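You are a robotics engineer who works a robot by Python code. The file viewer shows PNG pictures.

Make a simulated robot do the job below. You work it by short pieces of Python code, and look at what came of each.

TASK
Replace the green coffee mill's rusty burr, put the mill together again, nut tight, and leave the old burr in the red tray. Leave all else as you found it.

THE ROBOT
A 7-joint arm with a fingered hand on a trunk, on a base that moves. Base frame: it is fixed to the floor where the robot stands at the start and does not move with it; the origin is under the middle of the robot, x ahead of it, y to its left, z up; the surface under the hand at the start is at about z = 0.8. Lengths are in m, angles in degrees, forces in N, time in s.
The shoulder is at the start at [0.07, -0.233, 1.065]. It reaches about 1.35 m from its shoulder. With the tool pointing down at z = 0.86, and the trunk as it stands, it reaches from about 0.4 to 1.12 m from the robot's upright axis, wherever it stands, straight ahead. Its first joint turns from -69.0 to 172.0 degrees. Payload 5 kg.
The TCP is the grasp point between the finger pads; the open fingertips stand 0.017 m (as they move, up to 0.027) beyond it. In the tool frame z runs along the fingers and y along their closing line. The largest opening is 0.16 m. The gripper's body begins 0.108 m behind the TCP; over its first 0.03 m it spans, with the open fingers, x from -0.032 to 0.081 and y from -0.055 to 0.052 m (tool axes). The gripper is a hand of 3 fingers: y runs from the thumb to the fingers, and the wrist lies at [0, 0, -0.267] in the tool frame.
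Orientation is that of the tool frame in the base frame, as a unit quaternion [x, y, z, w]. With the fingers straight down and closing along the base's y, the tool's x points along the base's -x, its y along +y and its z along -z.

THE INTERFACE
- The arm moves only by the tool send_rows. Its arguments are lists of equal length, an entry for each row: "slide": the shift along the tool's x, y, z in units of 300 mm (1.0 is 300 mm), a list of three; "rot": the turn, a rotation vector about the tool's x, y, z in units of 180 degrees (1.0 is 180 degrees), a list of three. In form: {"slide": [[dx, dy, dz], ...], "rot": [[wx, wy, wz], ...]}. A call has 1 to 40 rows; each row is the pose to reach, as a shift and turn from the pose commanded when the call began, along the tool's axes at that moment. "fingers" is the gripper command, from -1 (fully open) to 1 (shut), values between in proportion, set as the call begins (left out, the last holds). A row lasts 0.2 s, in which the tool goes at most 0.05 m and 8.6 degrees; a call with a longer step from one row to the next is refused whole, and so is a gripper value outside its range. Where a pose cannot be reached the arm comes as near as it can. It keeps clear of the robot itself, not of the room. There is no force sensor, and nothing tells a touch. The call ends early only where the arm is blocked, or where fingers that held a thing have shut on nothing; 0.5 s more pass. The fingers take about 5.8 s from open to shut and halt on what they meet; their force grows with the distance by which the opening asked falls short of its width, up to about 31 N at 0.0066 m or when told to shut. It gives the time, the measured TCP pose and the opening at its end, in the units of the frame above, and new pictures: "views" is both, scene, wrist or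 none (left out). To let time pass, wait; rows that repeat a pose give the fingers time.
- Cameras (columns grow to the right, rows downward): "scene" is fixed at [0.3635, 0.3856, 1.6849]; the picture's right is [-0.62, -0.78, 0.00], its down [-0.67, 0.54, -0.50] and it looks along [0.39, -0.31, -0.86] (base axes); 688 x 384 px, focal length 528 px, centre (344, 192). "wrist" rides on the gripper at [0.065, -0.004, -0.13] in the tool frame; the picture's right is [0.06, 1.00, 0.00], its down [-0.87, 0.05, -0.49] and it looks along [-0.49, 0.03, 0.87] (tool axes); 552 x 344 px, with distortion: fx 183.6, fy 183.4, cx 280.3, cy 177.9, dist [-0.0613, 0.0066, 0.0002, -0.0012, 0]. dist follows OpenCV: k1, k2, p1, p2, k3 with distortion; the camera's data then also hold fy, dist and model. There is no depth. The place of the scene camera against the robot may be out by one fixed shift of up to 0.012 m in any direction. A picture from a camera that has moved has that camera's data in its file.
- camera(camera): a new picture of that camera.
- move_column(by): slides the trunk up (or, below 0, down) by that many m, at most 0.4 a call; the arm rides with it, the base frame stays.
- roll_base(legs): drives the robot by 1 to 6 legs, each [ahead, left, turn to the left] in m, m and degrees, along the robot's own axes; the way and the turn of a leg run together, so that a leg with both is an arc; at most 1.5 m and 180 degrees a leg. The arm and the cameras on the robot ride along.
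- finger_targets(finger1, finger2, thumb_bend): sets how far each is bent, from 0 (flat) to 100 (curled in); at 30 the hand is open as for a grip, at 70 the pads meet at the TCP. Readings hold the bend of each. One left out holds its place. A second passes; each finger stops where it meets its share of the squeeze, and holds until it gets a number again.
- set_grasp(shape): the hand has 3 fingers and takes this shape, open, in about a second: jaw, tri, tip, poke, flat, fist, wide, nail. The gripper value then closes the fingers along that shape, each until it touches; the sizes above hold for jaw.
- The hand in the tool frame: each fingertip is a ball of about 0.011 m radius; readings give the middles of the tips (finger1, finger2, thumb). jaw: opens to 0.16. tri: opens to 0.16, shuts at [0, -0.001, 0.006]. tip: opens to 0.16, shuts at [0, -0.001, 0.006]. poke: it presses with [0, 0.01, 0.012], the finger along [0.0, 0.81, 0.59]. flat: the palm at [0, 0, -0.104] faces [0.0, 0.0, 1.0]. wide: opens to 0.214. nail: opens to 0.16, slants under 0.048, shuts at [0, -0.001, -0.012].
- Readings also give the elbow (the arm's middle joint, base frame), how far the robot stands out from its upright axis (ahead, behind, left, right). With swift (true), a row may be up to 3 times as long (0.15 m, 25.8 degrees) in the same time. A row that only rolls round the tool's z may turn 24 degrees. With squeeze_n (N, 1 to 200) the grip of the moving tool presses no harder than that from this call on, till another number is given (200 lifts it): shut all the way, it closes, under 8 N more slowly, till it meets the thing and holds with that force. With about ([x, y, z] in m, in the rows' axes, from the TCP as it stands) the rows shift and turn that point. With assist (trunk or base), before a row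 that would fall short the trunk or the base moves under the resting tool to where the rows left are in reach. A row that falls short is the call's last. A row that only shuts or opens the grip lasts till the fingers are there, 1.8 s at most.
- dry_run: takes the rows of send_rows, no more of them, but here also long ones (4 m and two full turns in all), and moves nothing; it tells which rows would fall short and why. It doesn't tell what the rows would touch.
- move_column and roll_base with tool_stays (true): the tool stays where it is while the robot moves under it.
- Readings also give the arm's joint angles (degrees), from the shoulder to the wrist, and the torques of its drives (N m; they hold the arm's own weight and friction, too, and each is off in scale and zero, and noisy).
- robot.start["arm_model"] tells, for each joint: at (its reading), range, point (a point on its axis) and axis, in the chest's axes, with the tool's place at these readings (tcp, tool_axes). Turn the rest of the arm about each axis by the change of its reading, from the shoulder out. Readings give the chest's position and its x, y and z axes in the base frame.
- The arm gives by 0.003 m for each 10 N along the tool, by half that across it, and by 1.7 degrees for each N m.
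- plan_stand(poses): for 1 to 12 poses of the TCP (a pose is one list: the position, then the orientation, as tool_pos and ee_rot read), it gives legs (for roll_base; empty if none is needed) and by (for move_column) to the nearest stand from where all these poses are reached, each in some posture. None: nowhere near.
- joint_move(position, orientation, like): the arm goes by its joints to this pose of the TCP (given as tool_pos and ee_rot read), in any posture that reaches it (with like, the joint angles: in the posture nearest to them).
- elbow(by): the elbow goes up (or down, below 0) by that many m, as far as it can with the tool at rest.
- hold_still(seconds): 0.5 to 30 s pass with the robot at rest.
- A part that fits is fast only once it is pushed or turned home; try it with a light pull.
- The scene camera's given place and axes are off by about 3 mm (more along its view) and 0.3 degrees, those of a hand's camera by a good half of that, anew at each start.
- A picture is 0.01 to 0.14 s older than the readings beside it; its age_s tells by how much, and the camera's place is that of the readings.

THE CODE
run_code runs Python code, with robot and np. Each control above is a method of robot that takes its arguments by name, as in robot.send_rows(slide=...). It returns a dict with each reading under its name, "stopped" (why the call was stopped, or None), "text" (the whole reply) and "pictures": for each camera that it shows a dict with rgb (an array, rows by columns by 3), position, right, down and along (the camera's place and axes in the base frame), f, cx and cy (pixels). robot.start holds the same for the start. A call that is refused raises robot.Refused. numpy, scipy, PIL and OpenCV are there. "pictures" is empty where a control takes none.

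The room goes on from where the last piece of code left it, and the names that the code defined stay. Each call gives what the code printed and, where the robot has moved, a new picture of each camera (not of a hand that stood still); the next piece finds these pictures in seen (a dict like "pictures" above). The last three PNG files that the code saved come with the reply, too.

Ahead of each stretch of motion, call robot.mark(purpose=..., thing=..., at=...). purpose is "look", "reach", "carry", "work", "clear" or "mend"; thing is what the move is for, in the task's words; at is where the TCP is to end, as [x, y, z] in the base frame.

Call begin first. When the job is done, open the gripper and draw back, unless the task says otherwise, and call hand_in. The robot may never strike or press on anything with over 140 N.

Request:
begin()

```text
The code runs in /workdir/runs/start0.
time_s: 0.0
tool_pos: [0.3578, 0.3193, 1.1256]
ee_rot: [0.0, 1.0, 0.0, -0.001]
grip_width: 0.16
shape: jaw
bend: [30.0, 30.0, 30.0]
fingertips: [[0.0146, 0.0899, 0.0066], [-0.0155, 0.0906, 0.007], [-0.0002, -0.0911, 0.0042]]
joint angles: [136.2, -8.8, -76.0, 101.1, -83.7, 45.2, 118.4]
joint torques: [29.36, 18.16, 14.0, -13.49, 0.16, -0.18, -0.01]
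elbow: [0.4446, -0.1082, 1.4663]
trunk travel left (down, up): [-0.455, 0.485]
robot x, y, heading: [-0.0044, -0.0001, 0.1]
stands out: [0.548, 0.28, 0.422, 0.312]
chest position: [0.0026, -0.0007, 1.0643]
chest axes: [[1.0, 0.0, -0.0031], [0.0, 1.0, 0.0003], [0.0031, -0.0003, 1.0]]
at 0 s; pictures: scene, wrist
```

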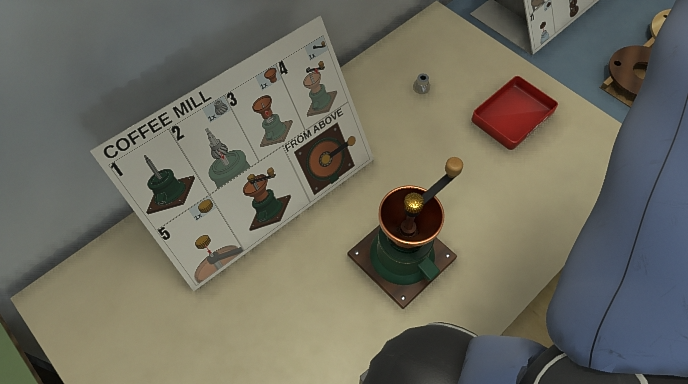

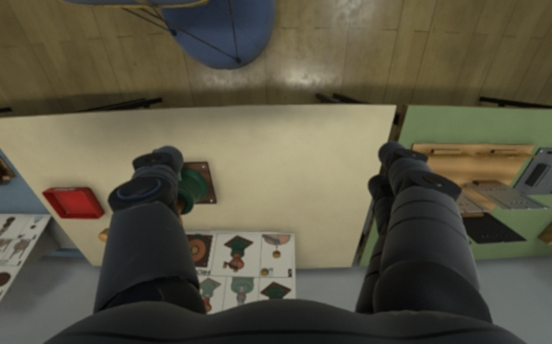

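```python
from PIL import Image
import cv2
print(robot.start.keys())
print(robot.start['arm_model'])
P=robot.start['pictures']
for k,v in P.items():
    print(k,{a:b for a,b in v.items() if a!='rgb'})
def crop(pic,box,s,name):
    im=Image.fromarray(pic['rgb'] if isinstance(pic,dict) else pic).crop(box)
    im=im.resize((int(im.width*s),int(im.height*s)),Image.LANCZOS); im.save(name)
S=P['scene']
crop(S,(80,0,390,300),4,'a.png')
crop(S,(330,140,490,320),6,'b.png')
crop(S,(390,0,688,170),4,'c.png')
```

```text
dict_keys(['stopped', 'text', 'time_s', 'tool_pos', 'ee_rot', 'grip_width', 'shape', 'bend', 'fingertips', 'joint angles', 'joint torques', 'elbow', 'trunk travel left (down, up)', 'robot x, y, heading', 'stands out', 'chest position', 'chest axes', 'pictures', 'arm_model'])
{'at': [136.18, -8.78, -76.02, 101.13, -83.67, 45.24, 118.4], 'range': [[-66.0, 170.0], [-23.0, 147.0], [-147.0, 147.0], [2.0, 144.0], [-84.0, 84.0], [-115.0, 115.0], [-172.0, 172.0]], 'point': [[0.0667, -0.145, 0.0008], [0.0667, -0.2329, 0.0008], [0.1816, -0.2071, 0.1213], [0.4393, -0.1109, 0.4047], [0.2913, 0.2884, 0.3977], [0.3505, 0.3202, 0.3316], [0.3508, 0.3202, 0.2766]], 'axis': [[0.0, -1.0, 0.0003], [0.7237, -0.0002, -0.6901], [0.682, 0.1528, 0.7152], [-0.6768, -0.2385, 0.6964], [0.6158, 0.3351, 0.7132], [-0.4757, 0.8796, -0.0026], [0.005, -0.0002, -1.0]], 'slides': [False, False, False, False, False, False, False], 'tcp': [0.3519, 0.3201, 0.0649], 'tool_axes': [[-1.0, -0.0001, -0.005], [-0.0001, 1.0, -0.0002], [0.005, -0.0002, -1.0]]}
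scene {'position': array([0.3635, 0.3856, 1.6849]), 'right': array([-0.625 , -0.7806,  0.    ]), 'down': array([-0.6743,  0.5399, -0.5039]), 'along': array([ 0.3933, -0.3149, -0.8638]), 'f': 527.5, 'cx': 344.0, 'cy': 192.0, 'age_s': 0.081}
wrist {'position': array([0.2948, 0.3123, 1.2564]), 'right': array([-0.0621,  0.9981,  0.0016]), 'down': array([0.87  , 0.0534, 0.4902]), 'along': array([ 0.4892,  0.0318, -0.8716]), 'f': 183.6, 'cx': 280.3, 'cy': 177.9, 'fy': 183.4, 'dist': array([-0.0613,  0.0066,  0.0002, -0.0012,  0.    ]), 'model': 'radial', 'age_s': 0.043}
at 0 s; pictures: a.png, b.png, c.png
```

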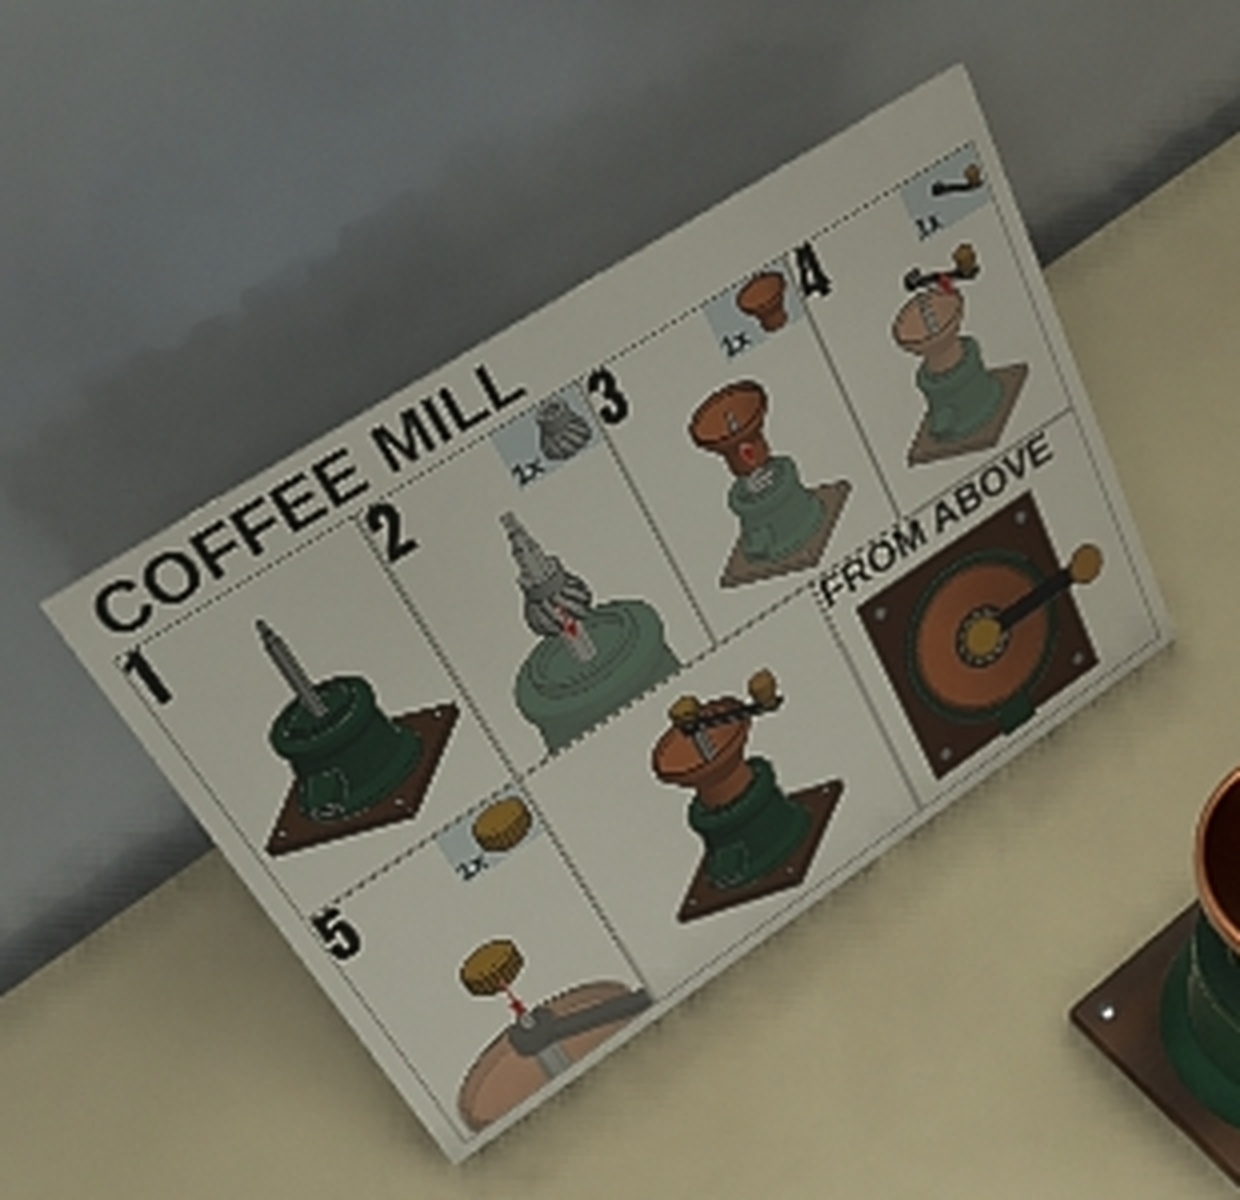

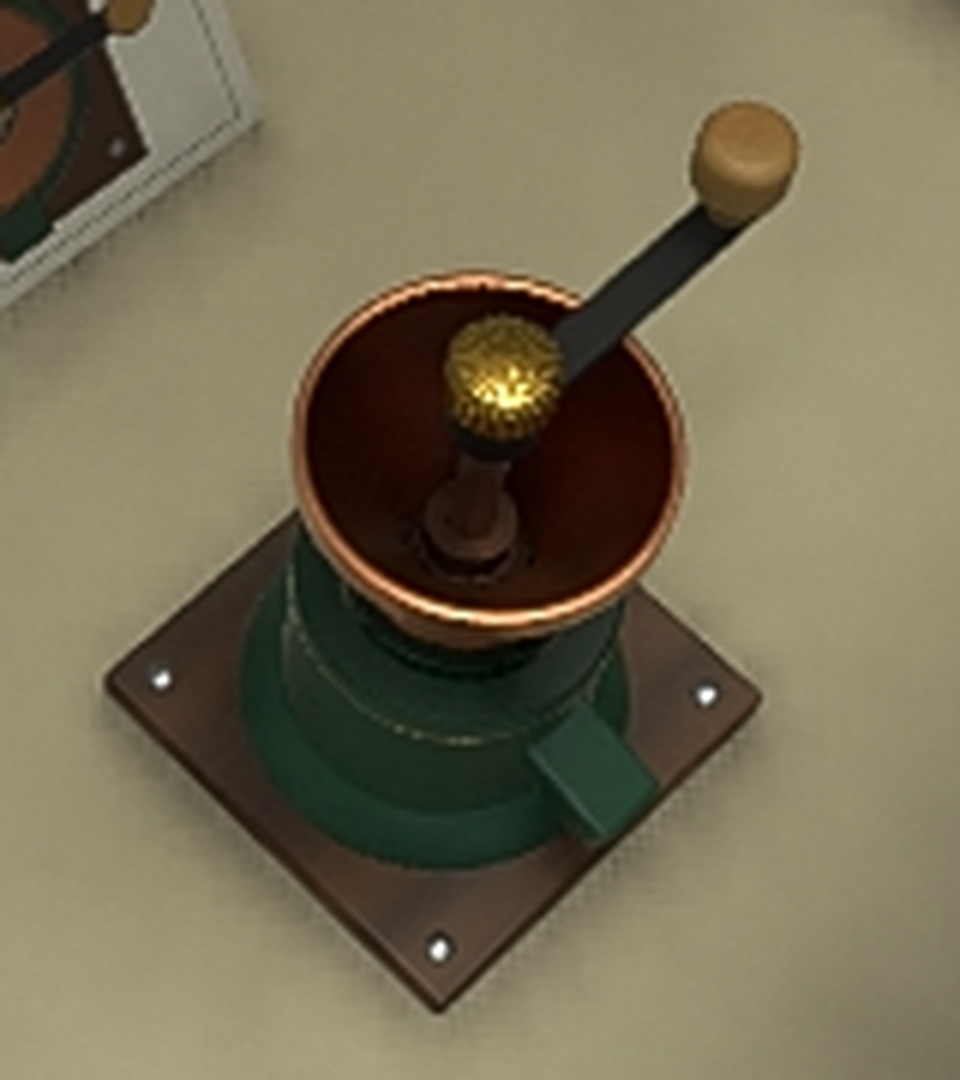

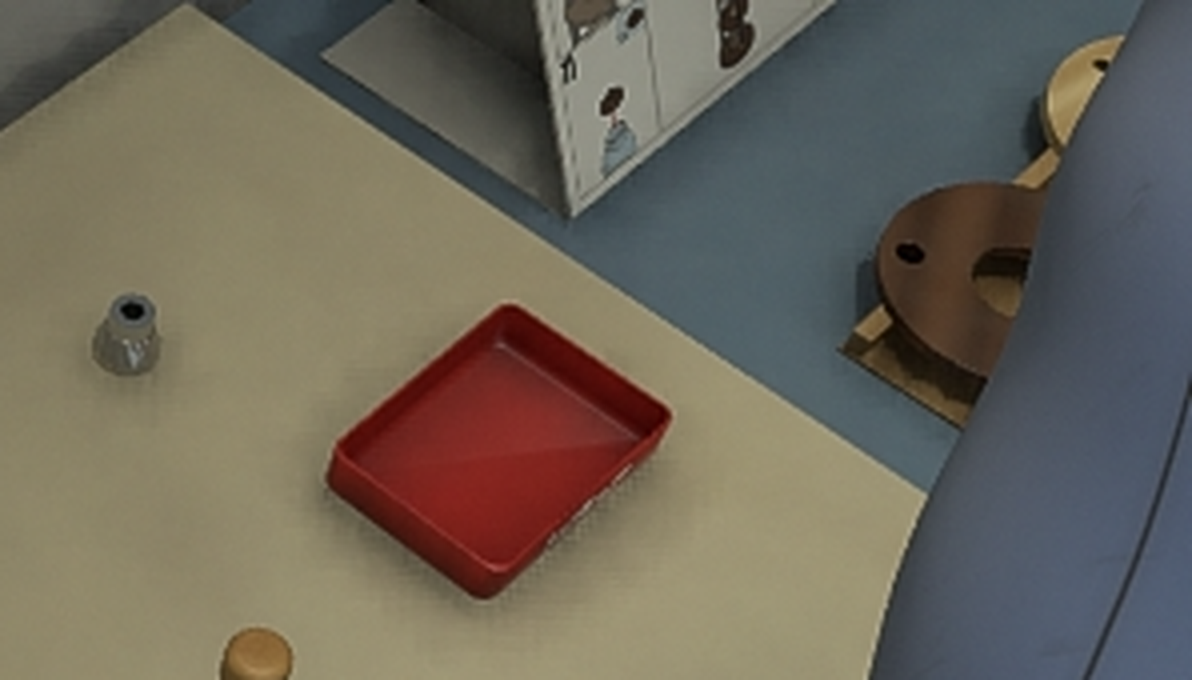

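```python
from scipy.spatial.transform import Rotation as Rot
def ray(p,u,v):
    if 'dist' in p:
        K=np.array([[p['f'],0,p['cx']],[0,p['fy'],p['cy']],[0,0,1]])
        x,y=cv2.undistortPointsIter(np.array([[[u,v]]],float),K,np.array(p['dist']),None,None,(3,100,1e-9))[0,0]
    else:
        x,y=(u-p['cx'])/p['f'],(v-p['cy'])/p['f']
    d=p['along']+x*p['right']+y*p['down']
    return np.array(p['position']),d/np.linalg.norm(d)
def onz(p,u,v,z):
    o,d=ray(p,u,v); return o+d*(z-o[2])/d[2]
def proj(p,X):
    X=np.atleast_2d(X)-p['position']
    x=X@p['right']/(X@p['along']); y=X@p['down']/(X@p['along'])
    if 'dist' in p:
        k1,k2,p1,p2,k3=p['dist']; r2=x*x+y*y; g=1+k1*r2+k2*r2*r2+k3*r2**3
        x,y=x*g+2*p1*x*y+p2*(r2+2*x*x), y*g+p1*(r2+2*y*y)+2*p2*x*y
    return np.c_[p['cx']+p['f']*x,p['cy']+p.get('fy',p['f'])*y]
def tri(obs):
    A=np.zeros((3,3));b=np.zeros(3)
    for p,u,v in obs:
        o,d=ray(p,u,v);M=np.eye(3)-np.outer(d,d);A+=M;b+=M@o
    X=np.linalg.solve(A,b)
    return X,[ (proj(p,X)[0]-[u,v]).round(2) for p,u,v in obs]
def snap(cam,n=1):
    ims=[]
    for i in range(n):
        r=robot.camera(camera=cam); p=r['pictures'][cam]; ims.append(p['rgb'].astype(float))
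    p=dict(p);p['rgb']=np.mean(ims,0).round().astype(np.uint8)
    if n>1: print('noise',np.std(ims,0).mean(), r.get('time_s'))
    return p
np.set_printoptions(precision=4,suppress=True)
S0=snap('scene',4);W0=snap('wrist',4)
for n,(u,v) in dict(c1=(330+105/6,140+685/6),c2=(330+437/6,140+1012/6),c3=(330+762/6,140+698/6),burr=(390+127/4,347/4),tray1=(390+330/4,485/4),tray2=(390+485/4,598/4),tray3=(390+668/4,435/4),card1=(194,291),card2=(374,160),tc=(437,1),tl=(10,297),tn=(500,335)).items():
    print(n,onz(S0,u,v,0.8))
src=np.float32([[80+42/4,603/4],[80+963/4,65/4],[80+1175/4,640/4],[80+457/4,1163/4]])
M=cv2.getPerspectiveTransform(src,np.float32([[0,0],[1500,0],[1500,1050],[0,1050]]))
Image.fromarray(cv2.warpPerspective(S0['rgb'],M,(1500,1050),flags=cv2.INTER_CUBIC)).save('a.png')
crop(W0,(20,130,320,320),5,'b.png')
crop(S0,(405,65,440,100),24,'c.png')
```

```text
noise 0.6346928647680746 None
noise 2.108550191082214 None
c1 [0.6603 0.1398 0.8   ]
c2 [0.5218 0.1292 0.8   ]
c3 [ 0.5329 -0.0125  0.8   ]
burr [ 0.8687 -0.2378  0.8   ]
tray1 [ 0.7319 -0.2562  0.8   ]
tray2 [ 0.6317 -0.2657  0.8   ]
tray3 [ 0.6426 -0.4215  0.8   ]
card1 [0.7739 0.3934 0.8   ]
card2 [ 0.7869 -0.0308  0.8   ]
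tc [ 1.0483 -0.456   0.8   ]
tl [0.9645 0.6489 0.8   ]
tn [0.3862 0.0323 0.8   ]
at 0 s; pictures: a.png, b.png, c.png
```

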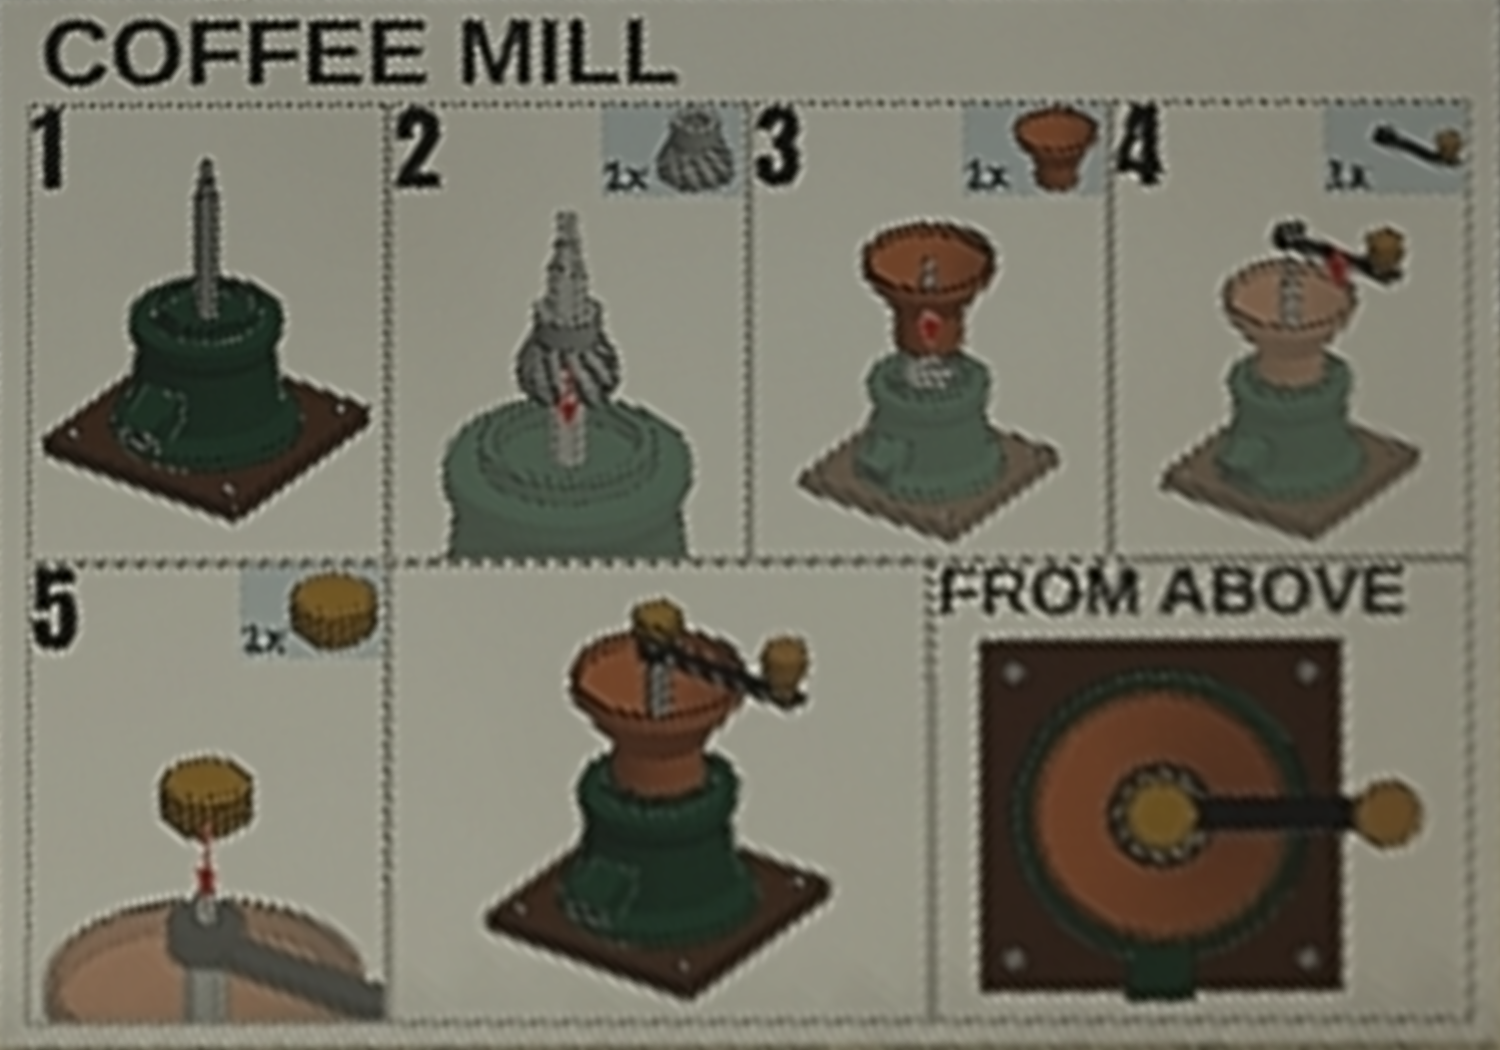

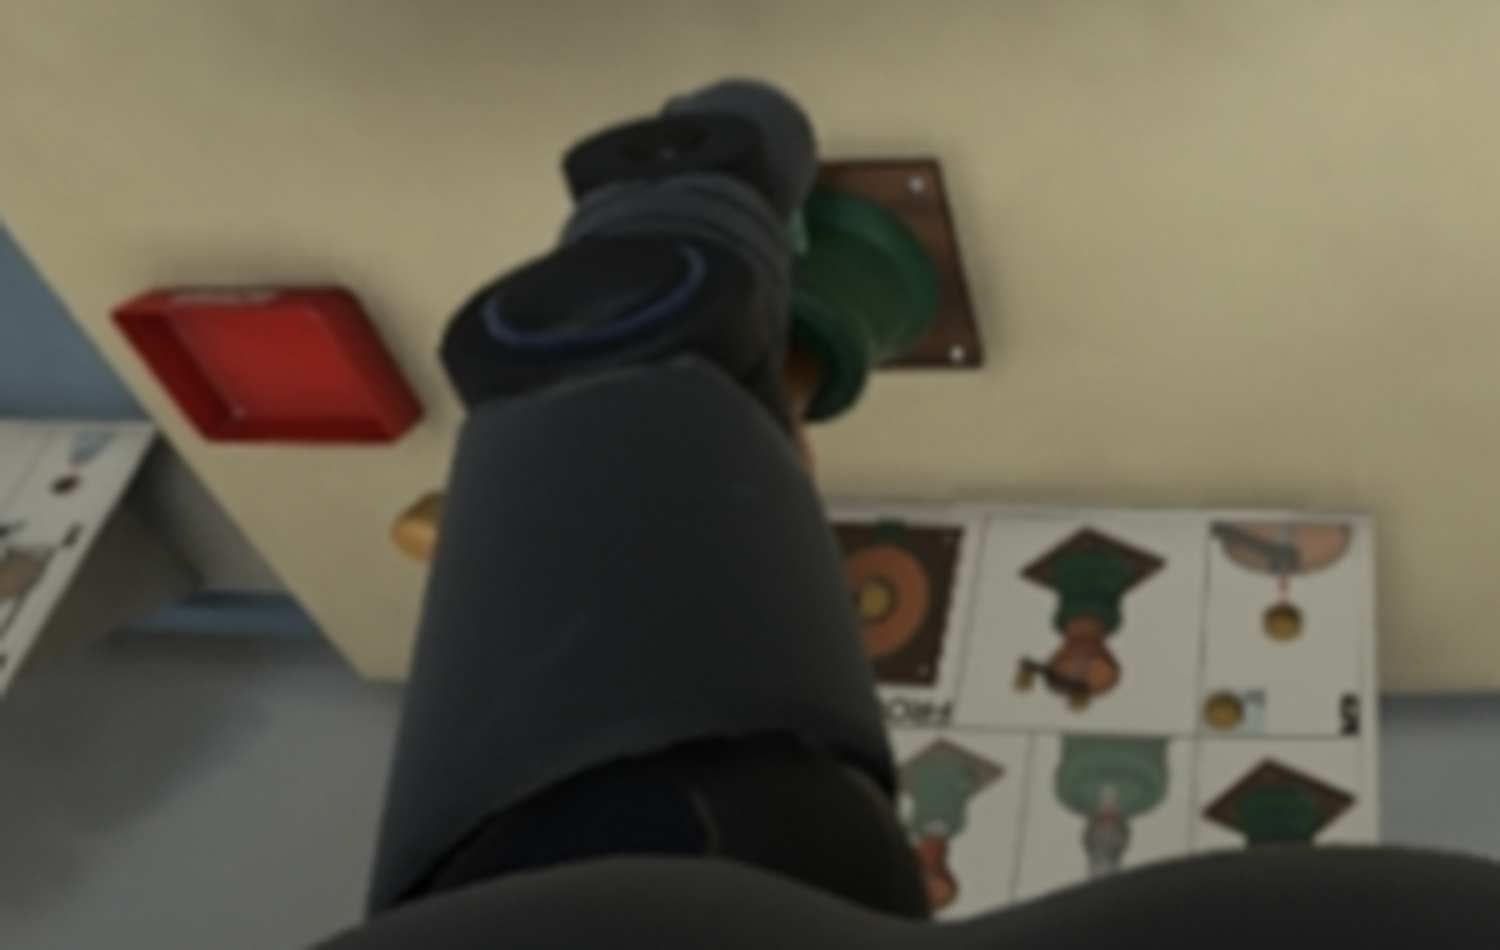

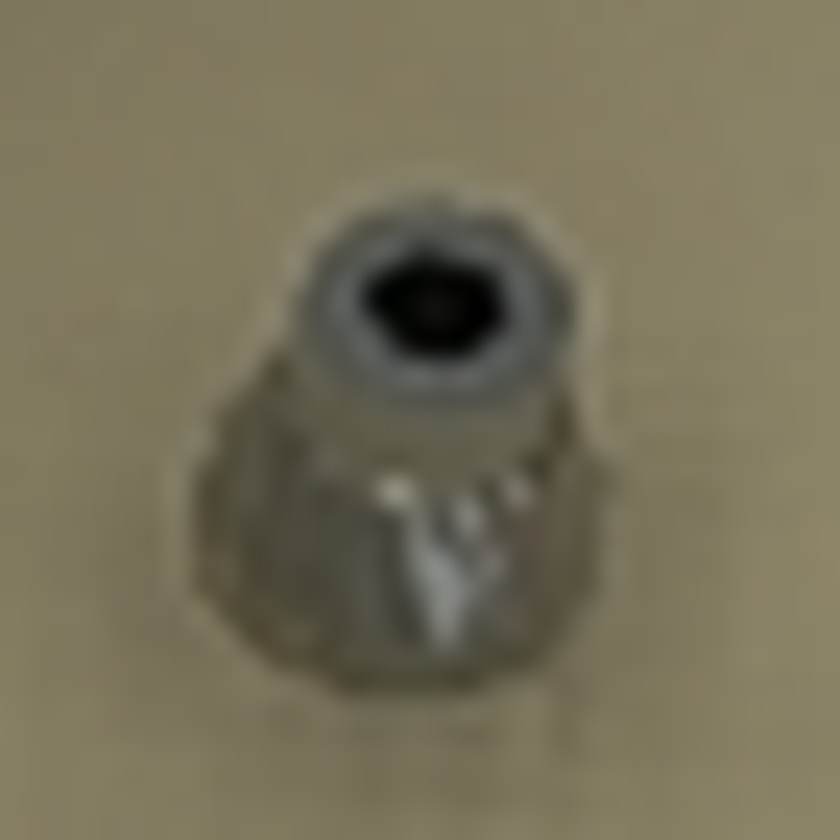

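```python
def px(x,y,box,s): return (box[0]+x/s-0.5, box[1]+y/s-0.5)
bS=(330,140);bW=(20,130)
print(tri([(S0,*px(162,679,bS,6)),(W0,*px(957,354,bW,5))]))
print(tri([(S0,*px(439,949,bS,6)),(W0,*px(917,184,bW,5))]))
print('card',tri([(S0,80+457/4,1163/4),(W0,*px(1375,512,bW,5))]))
print('knob',tri([(S0,*px(744,162,bS,6)),(W0,*px(425,528,bW,5))]))
for z in (0.8,0.81):
    s=[onz(S0,*px(*q,bS,6),z) for q in [(162,679),(439,949),(706,694)]]
    print(s,np.linalg.norm(s[0]-s[1]),np.linalg.norm(s[2]-s[1]),(s[0]+s[2])/2)
c=(s[0]+s[2])/2
for z in np.arange(0.8,1.06,0.02): print(round(z,3),(proj(S0,[c[0],c[1],z])[0]+0.5-bS)*6)
print('card top',[tri([(S0,80+42/4,603/4)]*1+[(S0,80+42/4+.01,603/4)])[0]] if 0 else [onz(S0,80+42/4,603/4,z) for z in (1.0,1.05,1.1)],[onz(S0,80+963/4,65/4,z) for z in (1.0,1.05,1.1)])
crop(S0,(370,150,470,260),10,'a.png')
```

```text
(array([0.6574, 0.1163, 0.7822]), [array([ 1.78, -0.8 ]), array([1.17, 0.19])])
(array([0.5397, 0.1058, 0.7774]), [array([ 1.99, -0.63]), array([1.3, 0.4])])
card (array([0.7838, 0.3939, 0.7781]), [array([-0.36,  0.5 ]), array([-0.27,  0.08])])
knob (array([ 0.6018, -0.0308,  0.9989]), [array([ 4.13, -0.2 ]), array([3.3 , 1.12])])
[array([0.6524, 0.1251, 0.8   ]), array([0.5366, 0.1163, 0.8   ]), array([ 0.5457, -0.0002,  0.8   ])] 0.11614371735356853 0.11689453741334213 [0.5991 0.0625 0.8   ]
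[array([0.6491, 0.1281, 0.81  ]), array([0.5346, 0.1194, 0.81  ]), array([0.5437, 0.0042, 0.81  ])] 0.11483121065955128 0.11557354591810713 [0.5964 0.0661 0.81  ]
0.8 [430.4954 699.9996]
0.82 [436.8131 673.1228]
0.84 [443.3675 645.2389]
0.86 [450.1722 616.29  ]
0.88 [457.2418 586.2141]
0.9 [464.5922 554.9441]
0.92 [472.2403 522.4072]
0.94 [480.2046 488.5251]
0.96 [488.5052 453.2125]
0.98 [497.1638 416.3768]
1.0 [506.204  377.9173]
1.02 [515.6518 337.7243]
1.04 [525.5352 295.6778]
card top [array([0.9836, 0.4006, 1.    ]), array([0.9383, 0.3995, 1.05  ]), array([0.8931, 0.3984, 1.1   ])] [array([ 0.9988, -0.0675,  1.    ]), array([ 0.9524, -0.0344,  1.05  ]), array([ 0.906 , -0.0013,  1.1   ])]
at 0 s; pictures: a.png
```

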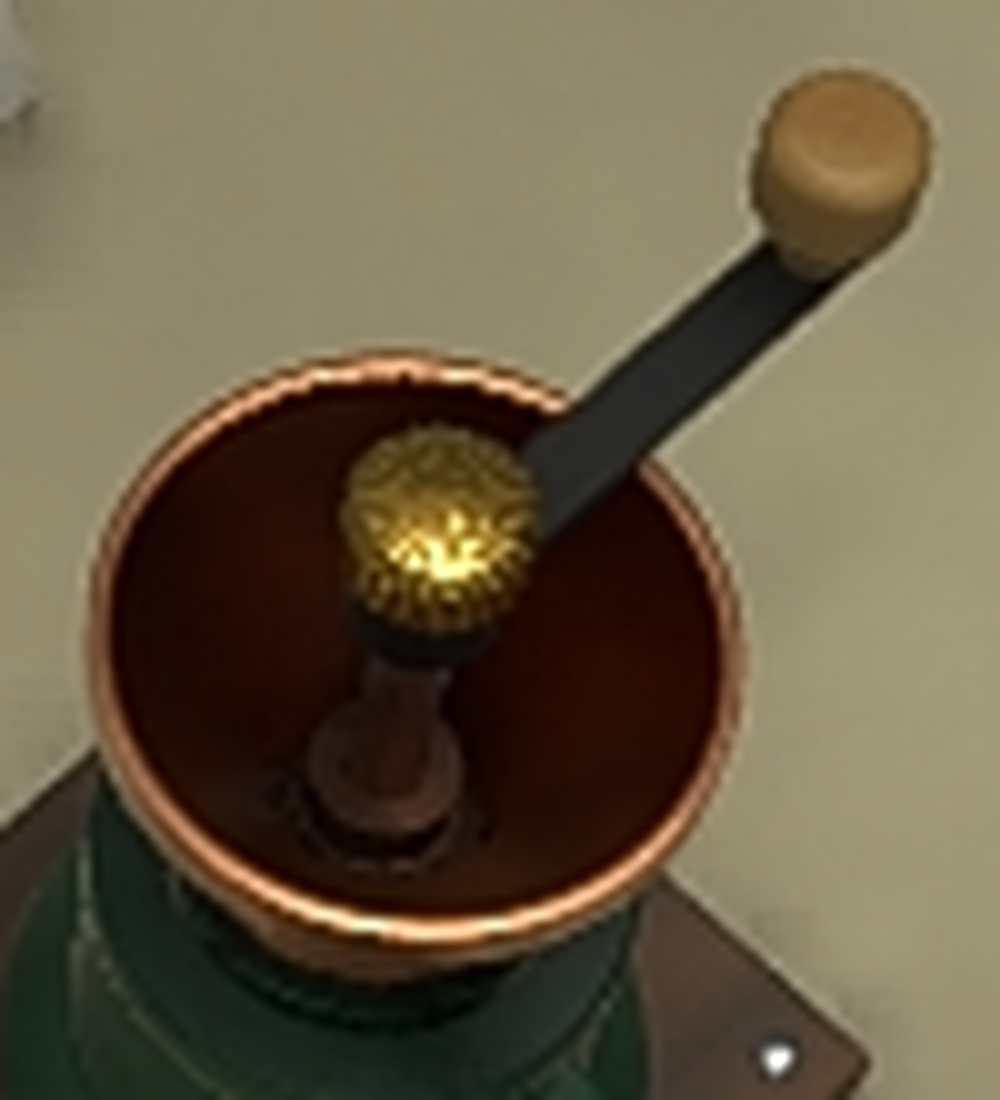

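```python
from scipy.spatial.transform import Slerp
R0=Rot.from_quat([0,1,0,0])
def RY(yaw): return Rot.from_euler('z',yaw,degrees=True)*R0
st=dict(p=np.array(robot.start['tool_pos']),R=Rot.from_quat(robot.start['ee_rot']),yaw=0.0)
LOG=[]
def g_of(w): return float(np.clip(1-2*w/0.16,-1,1))
def to_rows(poses):
    Ri=st['R'].inv()
    return dict(slide=[(Ri.apply(p-st['p'])/0.3).tolist() for p,R in poses],rot=[((Ri*R).as_rotvec()/np.pi).tolist() for p,R in poses])
def path(wps,v=0.035,w=8.0,blend=0.03,nmin=2):
    # wps: list of (x,y,z,yaw); smooth eased path
    Q=np.array([list(st['p'])+[st['yaw']]]+[list(a) for a in wps],float)
    sc=np.array([1/v]*3+[1/w])
    d=np.array([max(np.linalg.norm((b-a)[:3])/v,abs(b[3]-a[3])/w,1e-6) for a,b in zip(Q[:-1],Q[1:])])
    s=np.r_[0,np.cumsum(d)];L=s[-1]
    f=lambda t:np.array([np.interp(t,s,Q[:,k]) for k in range(4)]).T
    def fb(t):
        h=min(blend/v,t,L-t)
        return f(np.linspace(t-h,t+h,21)).mean(0)
    n=max(nmin,int(np.ceil(L+1.5)))
    sp=np.ones(n)
    if n>=4: sp[0]=sp[-1]=0.4; sp[1]=sp[-2]=0.85
    ts=np.cumsum(sp)/sp.sum()*L
    return [fb(min(t,L)) for t in ts]
def show(r):
    R=Rot.from_quat(r['ee_rot']); e=(R*R0.inv()).as_euler('ZYX',degrees=True)
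    print('t',r['time_s'],'stop',r['stopped'],'pos',r['tool_pos'],'cmd',st['p'],'ypr',e.round(2),'cyaw',round(st['yaw'],1),'w',r['grip_width'])
    print('   q',r['joint angles'],'tq',r['joint torques'],'tips',r['fingertips'],'bend',r['bend'])
def send(Q,grip=None,sq=None,views=None,quiet=False):
    global last
    poses=[(np.array(q[:3]),RY(q[3])) for q in Q]
    kw=to_rows(poses)
    if grip is not None: kw['fingers']=g_of(grip)
    if sq is not None: kw['squeeze_n']=sq
    if views: kw['views']=views
    r=robot.send_rows(**kw); last=r; LOG.append(r)
    st['p'],st['R']=poses[-1]; st['yaw']=Q[-1][3]
    if r['stopped']: print('STOPPED',r['text'])
    if not quiet: show(r)
    return r
def go(wps,grip=None,sq=None,views=None,**k):
    return send(path(wps,**k),grip,sq,views)
def dry(Q):
    r=robot.dry_run(**to_rows([(np.array(q[:3]),RY(q[3])) for q in Q])); print(r['text']); return r
Q=path([(0.56,0.09,1.09,0)]);print(np.array(Q))
r=dry(Q)
print(robot.plan_stand(poses=[[x,y,z]+RY(a).as_quat().tolist() for x,y,z,a in [(0.597,0.065,1.0,0),(0.597,0.065,1.1,0),(0.597,0.065,0.9,0),(0.87,-0.24,0.83,0),(0.69,-0.34,0.84,0),(0.5,-0.1,0.81,0)]])['text'])
```

```text
[[0.3663 0.3096 1.1241 0.    ]
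 [0.3844 0.2891 1.1209 0.    ]
 [0.4057 0.265  1.1172 0.    ]
 [0.427  0.2409 1.1134 0.    ]
 [0.4483 0.2167 1.1097 0.    ]
 [0.4695 0.1926 1.1059 0.    ]
 [0.4908 0.1684 1.1022 0.    ]
 [0.5121 0.1443 1.0984 0.    ]
 [0.5334 0.1202 1.0947 0.    ]
 [0.5515 0.0997 1.0915 0.    ]
 [0.56   0.09   1.09   0.    ]]
every row is in reach
fingertips at the last pose, as now bent (base frame): [[0.545, 0.18, 1.085], [0.575, 0.18, 1.085], [0.56, -0.002, 1.087]]
legs: []
by: 0.0
at 0 s; pictures: scene, wrist
```

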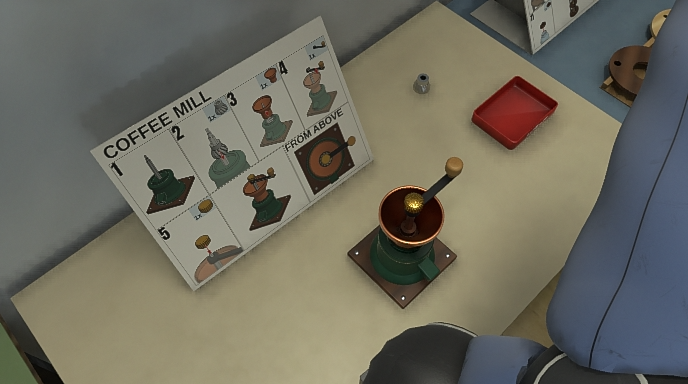

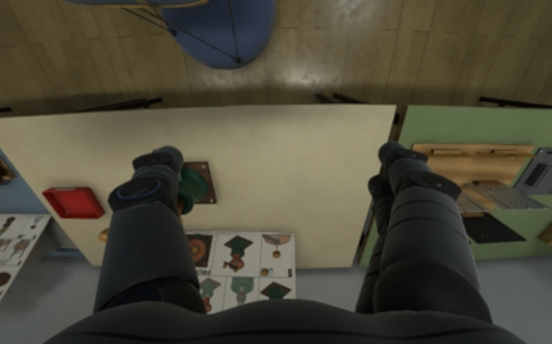

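```python
robot.mark(purpose='reach',thing='nut',at=[0.598,0.063,0.995])
r=go([(0.51,0.085,1.065,0)],grip=0.09)
W1=snap('wrist',6);S1=snap('scene',2);r1=r
crop(W1,(190,110,350,270),7,'a.png')
```

```text
t 3.1 stop None pos [0.5118, 0.0877, 1.0693] cmd [0.51  0.085 1.065] ypr [0.   0.11 0.  ] cyaw 0.0 w 0.0893
   q [140.4, 15.5, -99.5, 117.3, -69.1, 44.7, 106.2] tq [33.73, 3.8, 13.4, -13.07, 0.16, -0.34, 0.03] tips [[0.0147, 0.0548, 0.0054], [-0.0147, 0.055, 0.0063], [0.0001, -0.0575, 0.0051]] bend [48.0, 48.0, 48.0]
noise 3.7068053596752724 None
noise 0.4230048601017442 None
at 3 s; pictures: scene, wrist, a.png
```

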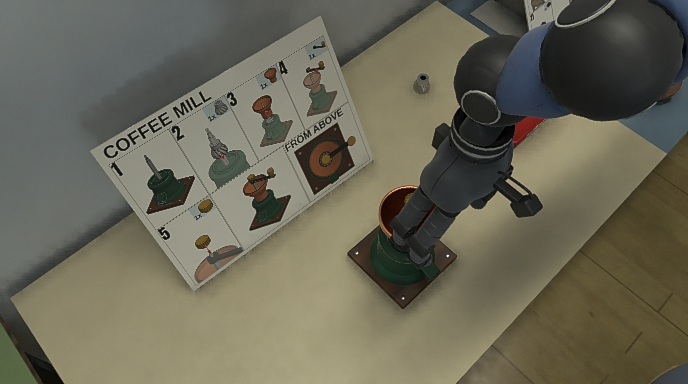

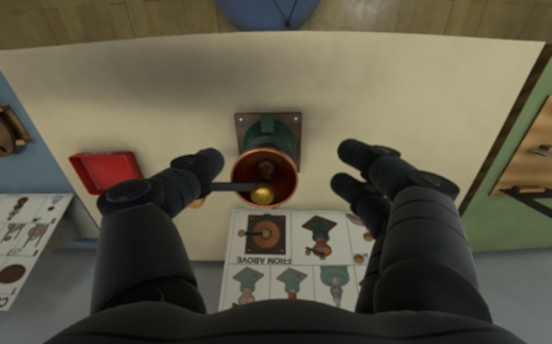

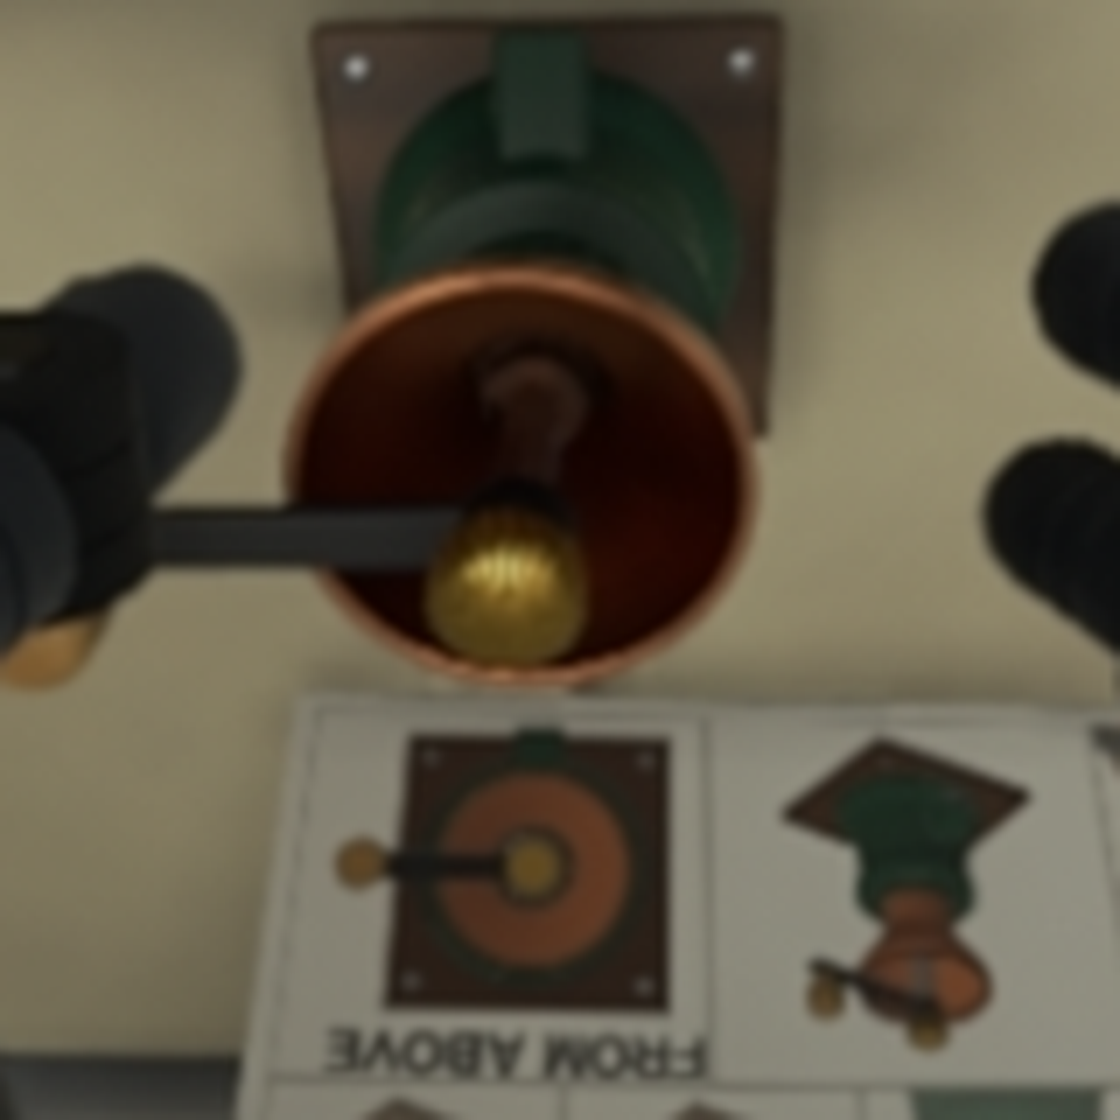

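```python
for i in range(3):
    r=robot.camera(camera='wrist');p=r['pictures']['wrist'];print(r['text'],{a:b for a,b in p.items() if a!='rgb'})
print(r1['text'])
W1=snap('wrist',8)
crop(W1,(220,135,310,215),12,'a.png')
b1=(190,110)
print(tri([(S0,*px(439,949,bS,6)),(W1,*px(741,62,b1,7))]))
print(tri([(S0,*px(706,694,bS,6)),(W1,*px(356,68,b1,7))]))
print(tri([(W0,*px(917,184,bW,5)),(W1,*px(741,62,b1,7))]))
print('nut',tri([(S0,*px(440,510,(370,150),10)),(W1,*px(506,603,b1,7))]))
```

```text
taken {'position': array([0.447 , 0.0813, 1.1983]), 'right': array([-0.0617,  0.9981,  0.0002]), 'down': array([0.8702, 0.0537, 0.4898]), 'along': array([ 0.4889,  0.0304, -0.8718]), 'f': 183.6, 'cx': 280.3, 'cy': 177.9, 'fy': 183.4, 'dist': array([-0.0613,  0.0066,  0.0002, -0.0012,  0.    ]), 'model': 'radial', 'age_s': 0.02}
taken {'position': array([0.447 , 0.0813, 1.1983]), 'right': array([-0.0617,  0.9981,  0.0002]), 'down': array([0.8702, 0.0537, 0.4898]), 'along': array([ 0.4889,  0.0304, -0.8718]), 'f': 183.6, 'cx': 280.3, 'cy': 177.9, 'fy': 183.4, 'dist': array([-0.0613,  0.0066,  0.0002, -0.0012,  0.    ]), 'model': 'radial', 'age_s': 0.02}
taken {'position': array([0.447 , 0.0813, 1.1983]), 'right': array([-0.0617,  0.9981,  0.0002]), 'down': array([0.8702, 0.0537, 0.4898]), 'along': array([ 0.4889,  0.0304, -0.8718]), 'f': 183.6, 'cx': 280.3, 'cy': 177.9, 'fy': 183.4, 'dist': array([-0.0613,  0.0066,  0.0002, -0.0012,  0.    ]), 'model': 'radial', 'age_s': 0.02}
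time_s: 3.1
tool_pos: [0.5118, 0.0877, 1.0693]
ee_rot: [0.0, 1.0, 0.0, -0.001]
grip_width: 0.0893
shape: jaw
bend: [48.0, 48.0, 48.0]
fingertips: [[0.0147, 0.0548, 0.0054], [-0.0147, 0.055, 0.0063], [0.0001, -0.0575, 0.0051]]
joint angles: [140.4, 15.5, -99.5, 117.3, -69.1, 44.7, 106.2]
joint torques: [33.73, 3.8, 13.4, -13.07, 0.16, -0.34, 0.03]
elbow: [0.424, -0.3465, 1.4877]
joints allow a turn about the tool's z of: [60.0, -290.0]
trunk travel left (down, up): [-0.455, 0.485]
robot x, y, heading: [-0.0044, -0.0001, 0.1]
stands out: [0.573, 0.28, 0.28, 0.429]
chest position: [0.0036, -0.0028, 1.065]
chest axes: [[1.0, -0.0001, -0.0035], [0.0001, 1.0, 0.002], [0.0035, -0.002, 1.0]]
noise 2.50018437631493 None
(array([0.5294, 0.1179, 0.8041]), [array([2.32, 2.92]), array([-0.22,  3.07])])
(array([0.5387, 0.0017, 0.8023]), [array([2.2 , 2.92]), array([-0.13,  3.12])])
(array([0.5216, 0.117 , 0.8112]), [array([0.02, 0.05]), array([-0.03, -0.06])])
nut (array([0.6001, 0.0618, 0.9867]), [array([-0.18,  3.  ]), array([-2.04,  2.5 ])])
at 3 s; pictures: a.png
```

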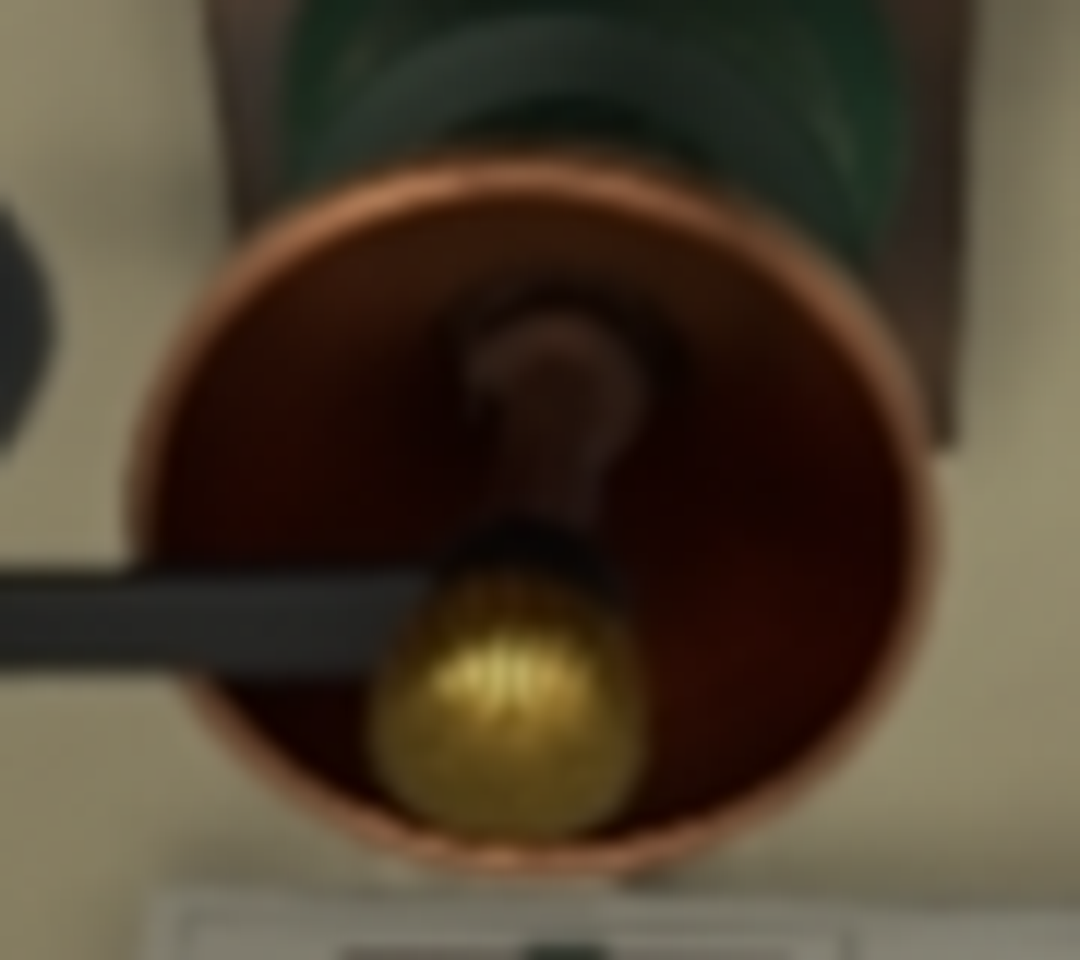

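```python
z=0.811
A=onz(W1,*px(741,62,b1,7),z);B=onz(W1,*px(356,68,b1,7),z);C=onz(W0,*px(957,354,bW,5),z);A0=onz(W0,*px(917,184,bW,5),z)
print(A,A0,B,C,(B+C)/2, np.linalg.norm(A-B),np.linalg.norm(A0-C), np.degrees(np.arctan2((B-A)[0],-(B-A)[1])))
def circ(c,r,z,n=90):
    a=np.linspace(0,2*np.pi,n);return np.c_[c[0]+r*np.cos(a),c[1]+r*np.sin(a),np.full(n,z)]
def overlay(p,box,s,curves,name,gamma=1.0,dots=True):
    rgb=(255*(p['rgb']/255.)**gamma).astype(np.uint8)
    im=np.array(Image.fromarray(rgb).crop(box).resize((int((box[2]-box[0])*s),int((box[3]-box[1])*s)),Image.BICUBIC))
    cols=[(0,255,0),(255,0,255),(0,255,255),(255,255,0),(255,80,80),(255,255,255)]
    for i,cv in enumerate(curves):
        uv=(proj(p,cv)+0.5-box[:2])*s
        for q in uv: cv2.circle(im,(int(round(q[0])),int(round(q[1]))),1,cols[i%6],-1)
    if name: Image.fromarray(im).save(name)
    return im
from scipy.optimize import least_squares
def fitcirc(p,pts,z):
    X=np.array([onz(p,u,v,z) for u,v in pts])
    f=lambda a:np.hypot(X[:,0]-a[0],X[:,1]-a[1])-a[2]
    s=least_squares(f,[X[:,0].mean(),X[:,1].mean(),0.03]);return s.x,np.abs(s.fun).max()
b2=(220,135)
rimW=[px(x,y,b2,12) for x,y in [(127,520),(530,150),(945,560),(530,880),(230,270),(830,280),(250,765),(820,785)]]
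rimS=[px(x,y,(370,150),10) for x,y in [(86,640),(400,355),(746,670),(430,948),(170,445),(650,862),(170,840)]]
for z in (0.94,0.95,0.96,0.97): print(z,fitcirc(W1,rimW,z),fitcirc(S0,rimS,z))
for z in (0.99,1.0,1.01): print(z,fitcirc(W1,[px(x,y,b2,12) for x,y in [(368,730),(648,730),(505,843),(410,810),(605,810)]],z),fitcirc(S0,[px(x,y,(370,150),10) for x,y in [(340,515),(540,515),(440,425),(370,452),(512,452)]],z))
```

```text
[0.5218 0.1171 0.811 ] [0.5215 0.1169 0.811 ] [0.5303 0.0039 0.811 ] [0.635  0.1247 0.811 ] [0.5826 0.0643 0.811 ] 0.1135269904922779 0.11369762202934976 4.305692903040774
0.94 (array([0.598 , 0.0645, 0.0558]), np.float64(0.0011611583959968697)) (array([0.6046, 0.0558, 0.0528]), np.float64(0.0009411316505612277))
0.95 (array([0.5922, 0.0651, 0.0537]), np.float64(0.0011162045304166854)) (array([0.6014, 0.0603, 0.0521]), np.float64(0.0009284973153612791))
0.96 (array([0.5863, 0.0658, 0.0515]), np.float64(0.0010712506648135542)) (array([0.5982, 0.0647, 0.0513]), np.float64(0.0009158629801477025))
0.97 (array([0.5805, 0.0664, 0.0494]), np.float64(0.0010262967991366972)) (array([0.5949, 0.0691, 0.0506]), np.float64(0.0009032286449048438))
0.99 (array([0.593 , 0.0647, 0.0161]), np.float64(0.00032865896156936136)) (array([0.6023, 0.0596, 0.0151]), np.float64(0.0004884978024813549))
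1.0 (array([0.586 , 0.0655, 0.0153]), np.float64(0.0003128808070194649)) (array([0.5988, 0.0643, 0.0149]), np.float64(0.0004814680446080591))
1.01 (array([0.579 , 0.0663, 0.0145]), np.float64(0.0002971026524814825)) (array([0.5954, 0.069 , 0.0147]), np.float64(0.00047443828674435806))
at 3 s; pictures: none, as the robot has not moved
```

```python
st['p']=np.array(last['tool_pos'])
r=go([(0.584,0.0655,1.04,-48)],grip=0.052)
print(r['text'])
W2=snap('wrist',8);S2=snap('scene',2);r2=r
ax=np.array([0.584,0.0655])
overlay(W2,(200,80,360,240),7,[circ(ax,0.015,1.003),circ(ax,0.051,0.963)],'a.png',0.8);
```

```text
t 5.1 stop None pos [0.5822, 0.0635, 1.0372] cmd [0.584  0.0655 1.04  ] ypr [-47.8    0.21  -0.09] cyaw -48.0 w 0.0519
   q [137.0, 16.2, -104.8, 113.0, -70.6, 40.9, 145.8] tq [37.68, 2.19, 14.18, -11.86, 0.05, -0.26, -0.04] tips [[0.0152, 0.0366, 0.006], [-0.0152, 0.0369, 0.0059], [0.0002, -0.0386, 0.0048]] bend [57.0, 57.0, 57.0]
time_s: 5.1
tool_pos: [0.5822, 0.0635, 1.0372]
ee_rot: [0.405, 0.914, 0.0, -0.002]
grip_width: 0.0519
shape: jaw
bend: [57.0, 57.0, 57.0]
fingertips: [[0.0152, 0.0366, 0.006], [-0.0152, 0.0369, 0.0059], [0.0002, -0.0386, 0.0048]]
joint angles: [137.0, 16.2, -104.8, 113.0, -70.6, 40.9, 145.8]
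joint torques: [37.68, 2.19, 14.18, -11.86, 0.05, -0.26, -0.04]
elbow: [0.4527, -0.3543, 1.4611]
joints allow a turn about the tool's z of: [20.0, -330.0]
trunk travel left (down, up): [-0.455, 0.485]
robot x, y, heading: [-0.0044, -0.0001, 0.1]
stands out: [0.661, 0.28, 0.28, 0.437]
chest position: [0.0044, -0.0021, 1.0643]
chest axes: [[1.0, 0.0, -0.004], [0.0, 1.0, 0.0023], [0.004, -0.0023, 1.0]]
noise 1.9637235878984007 None
noise 0.4233310117894057 None
at 5 s; pictures: scene, wrist, a.png
```

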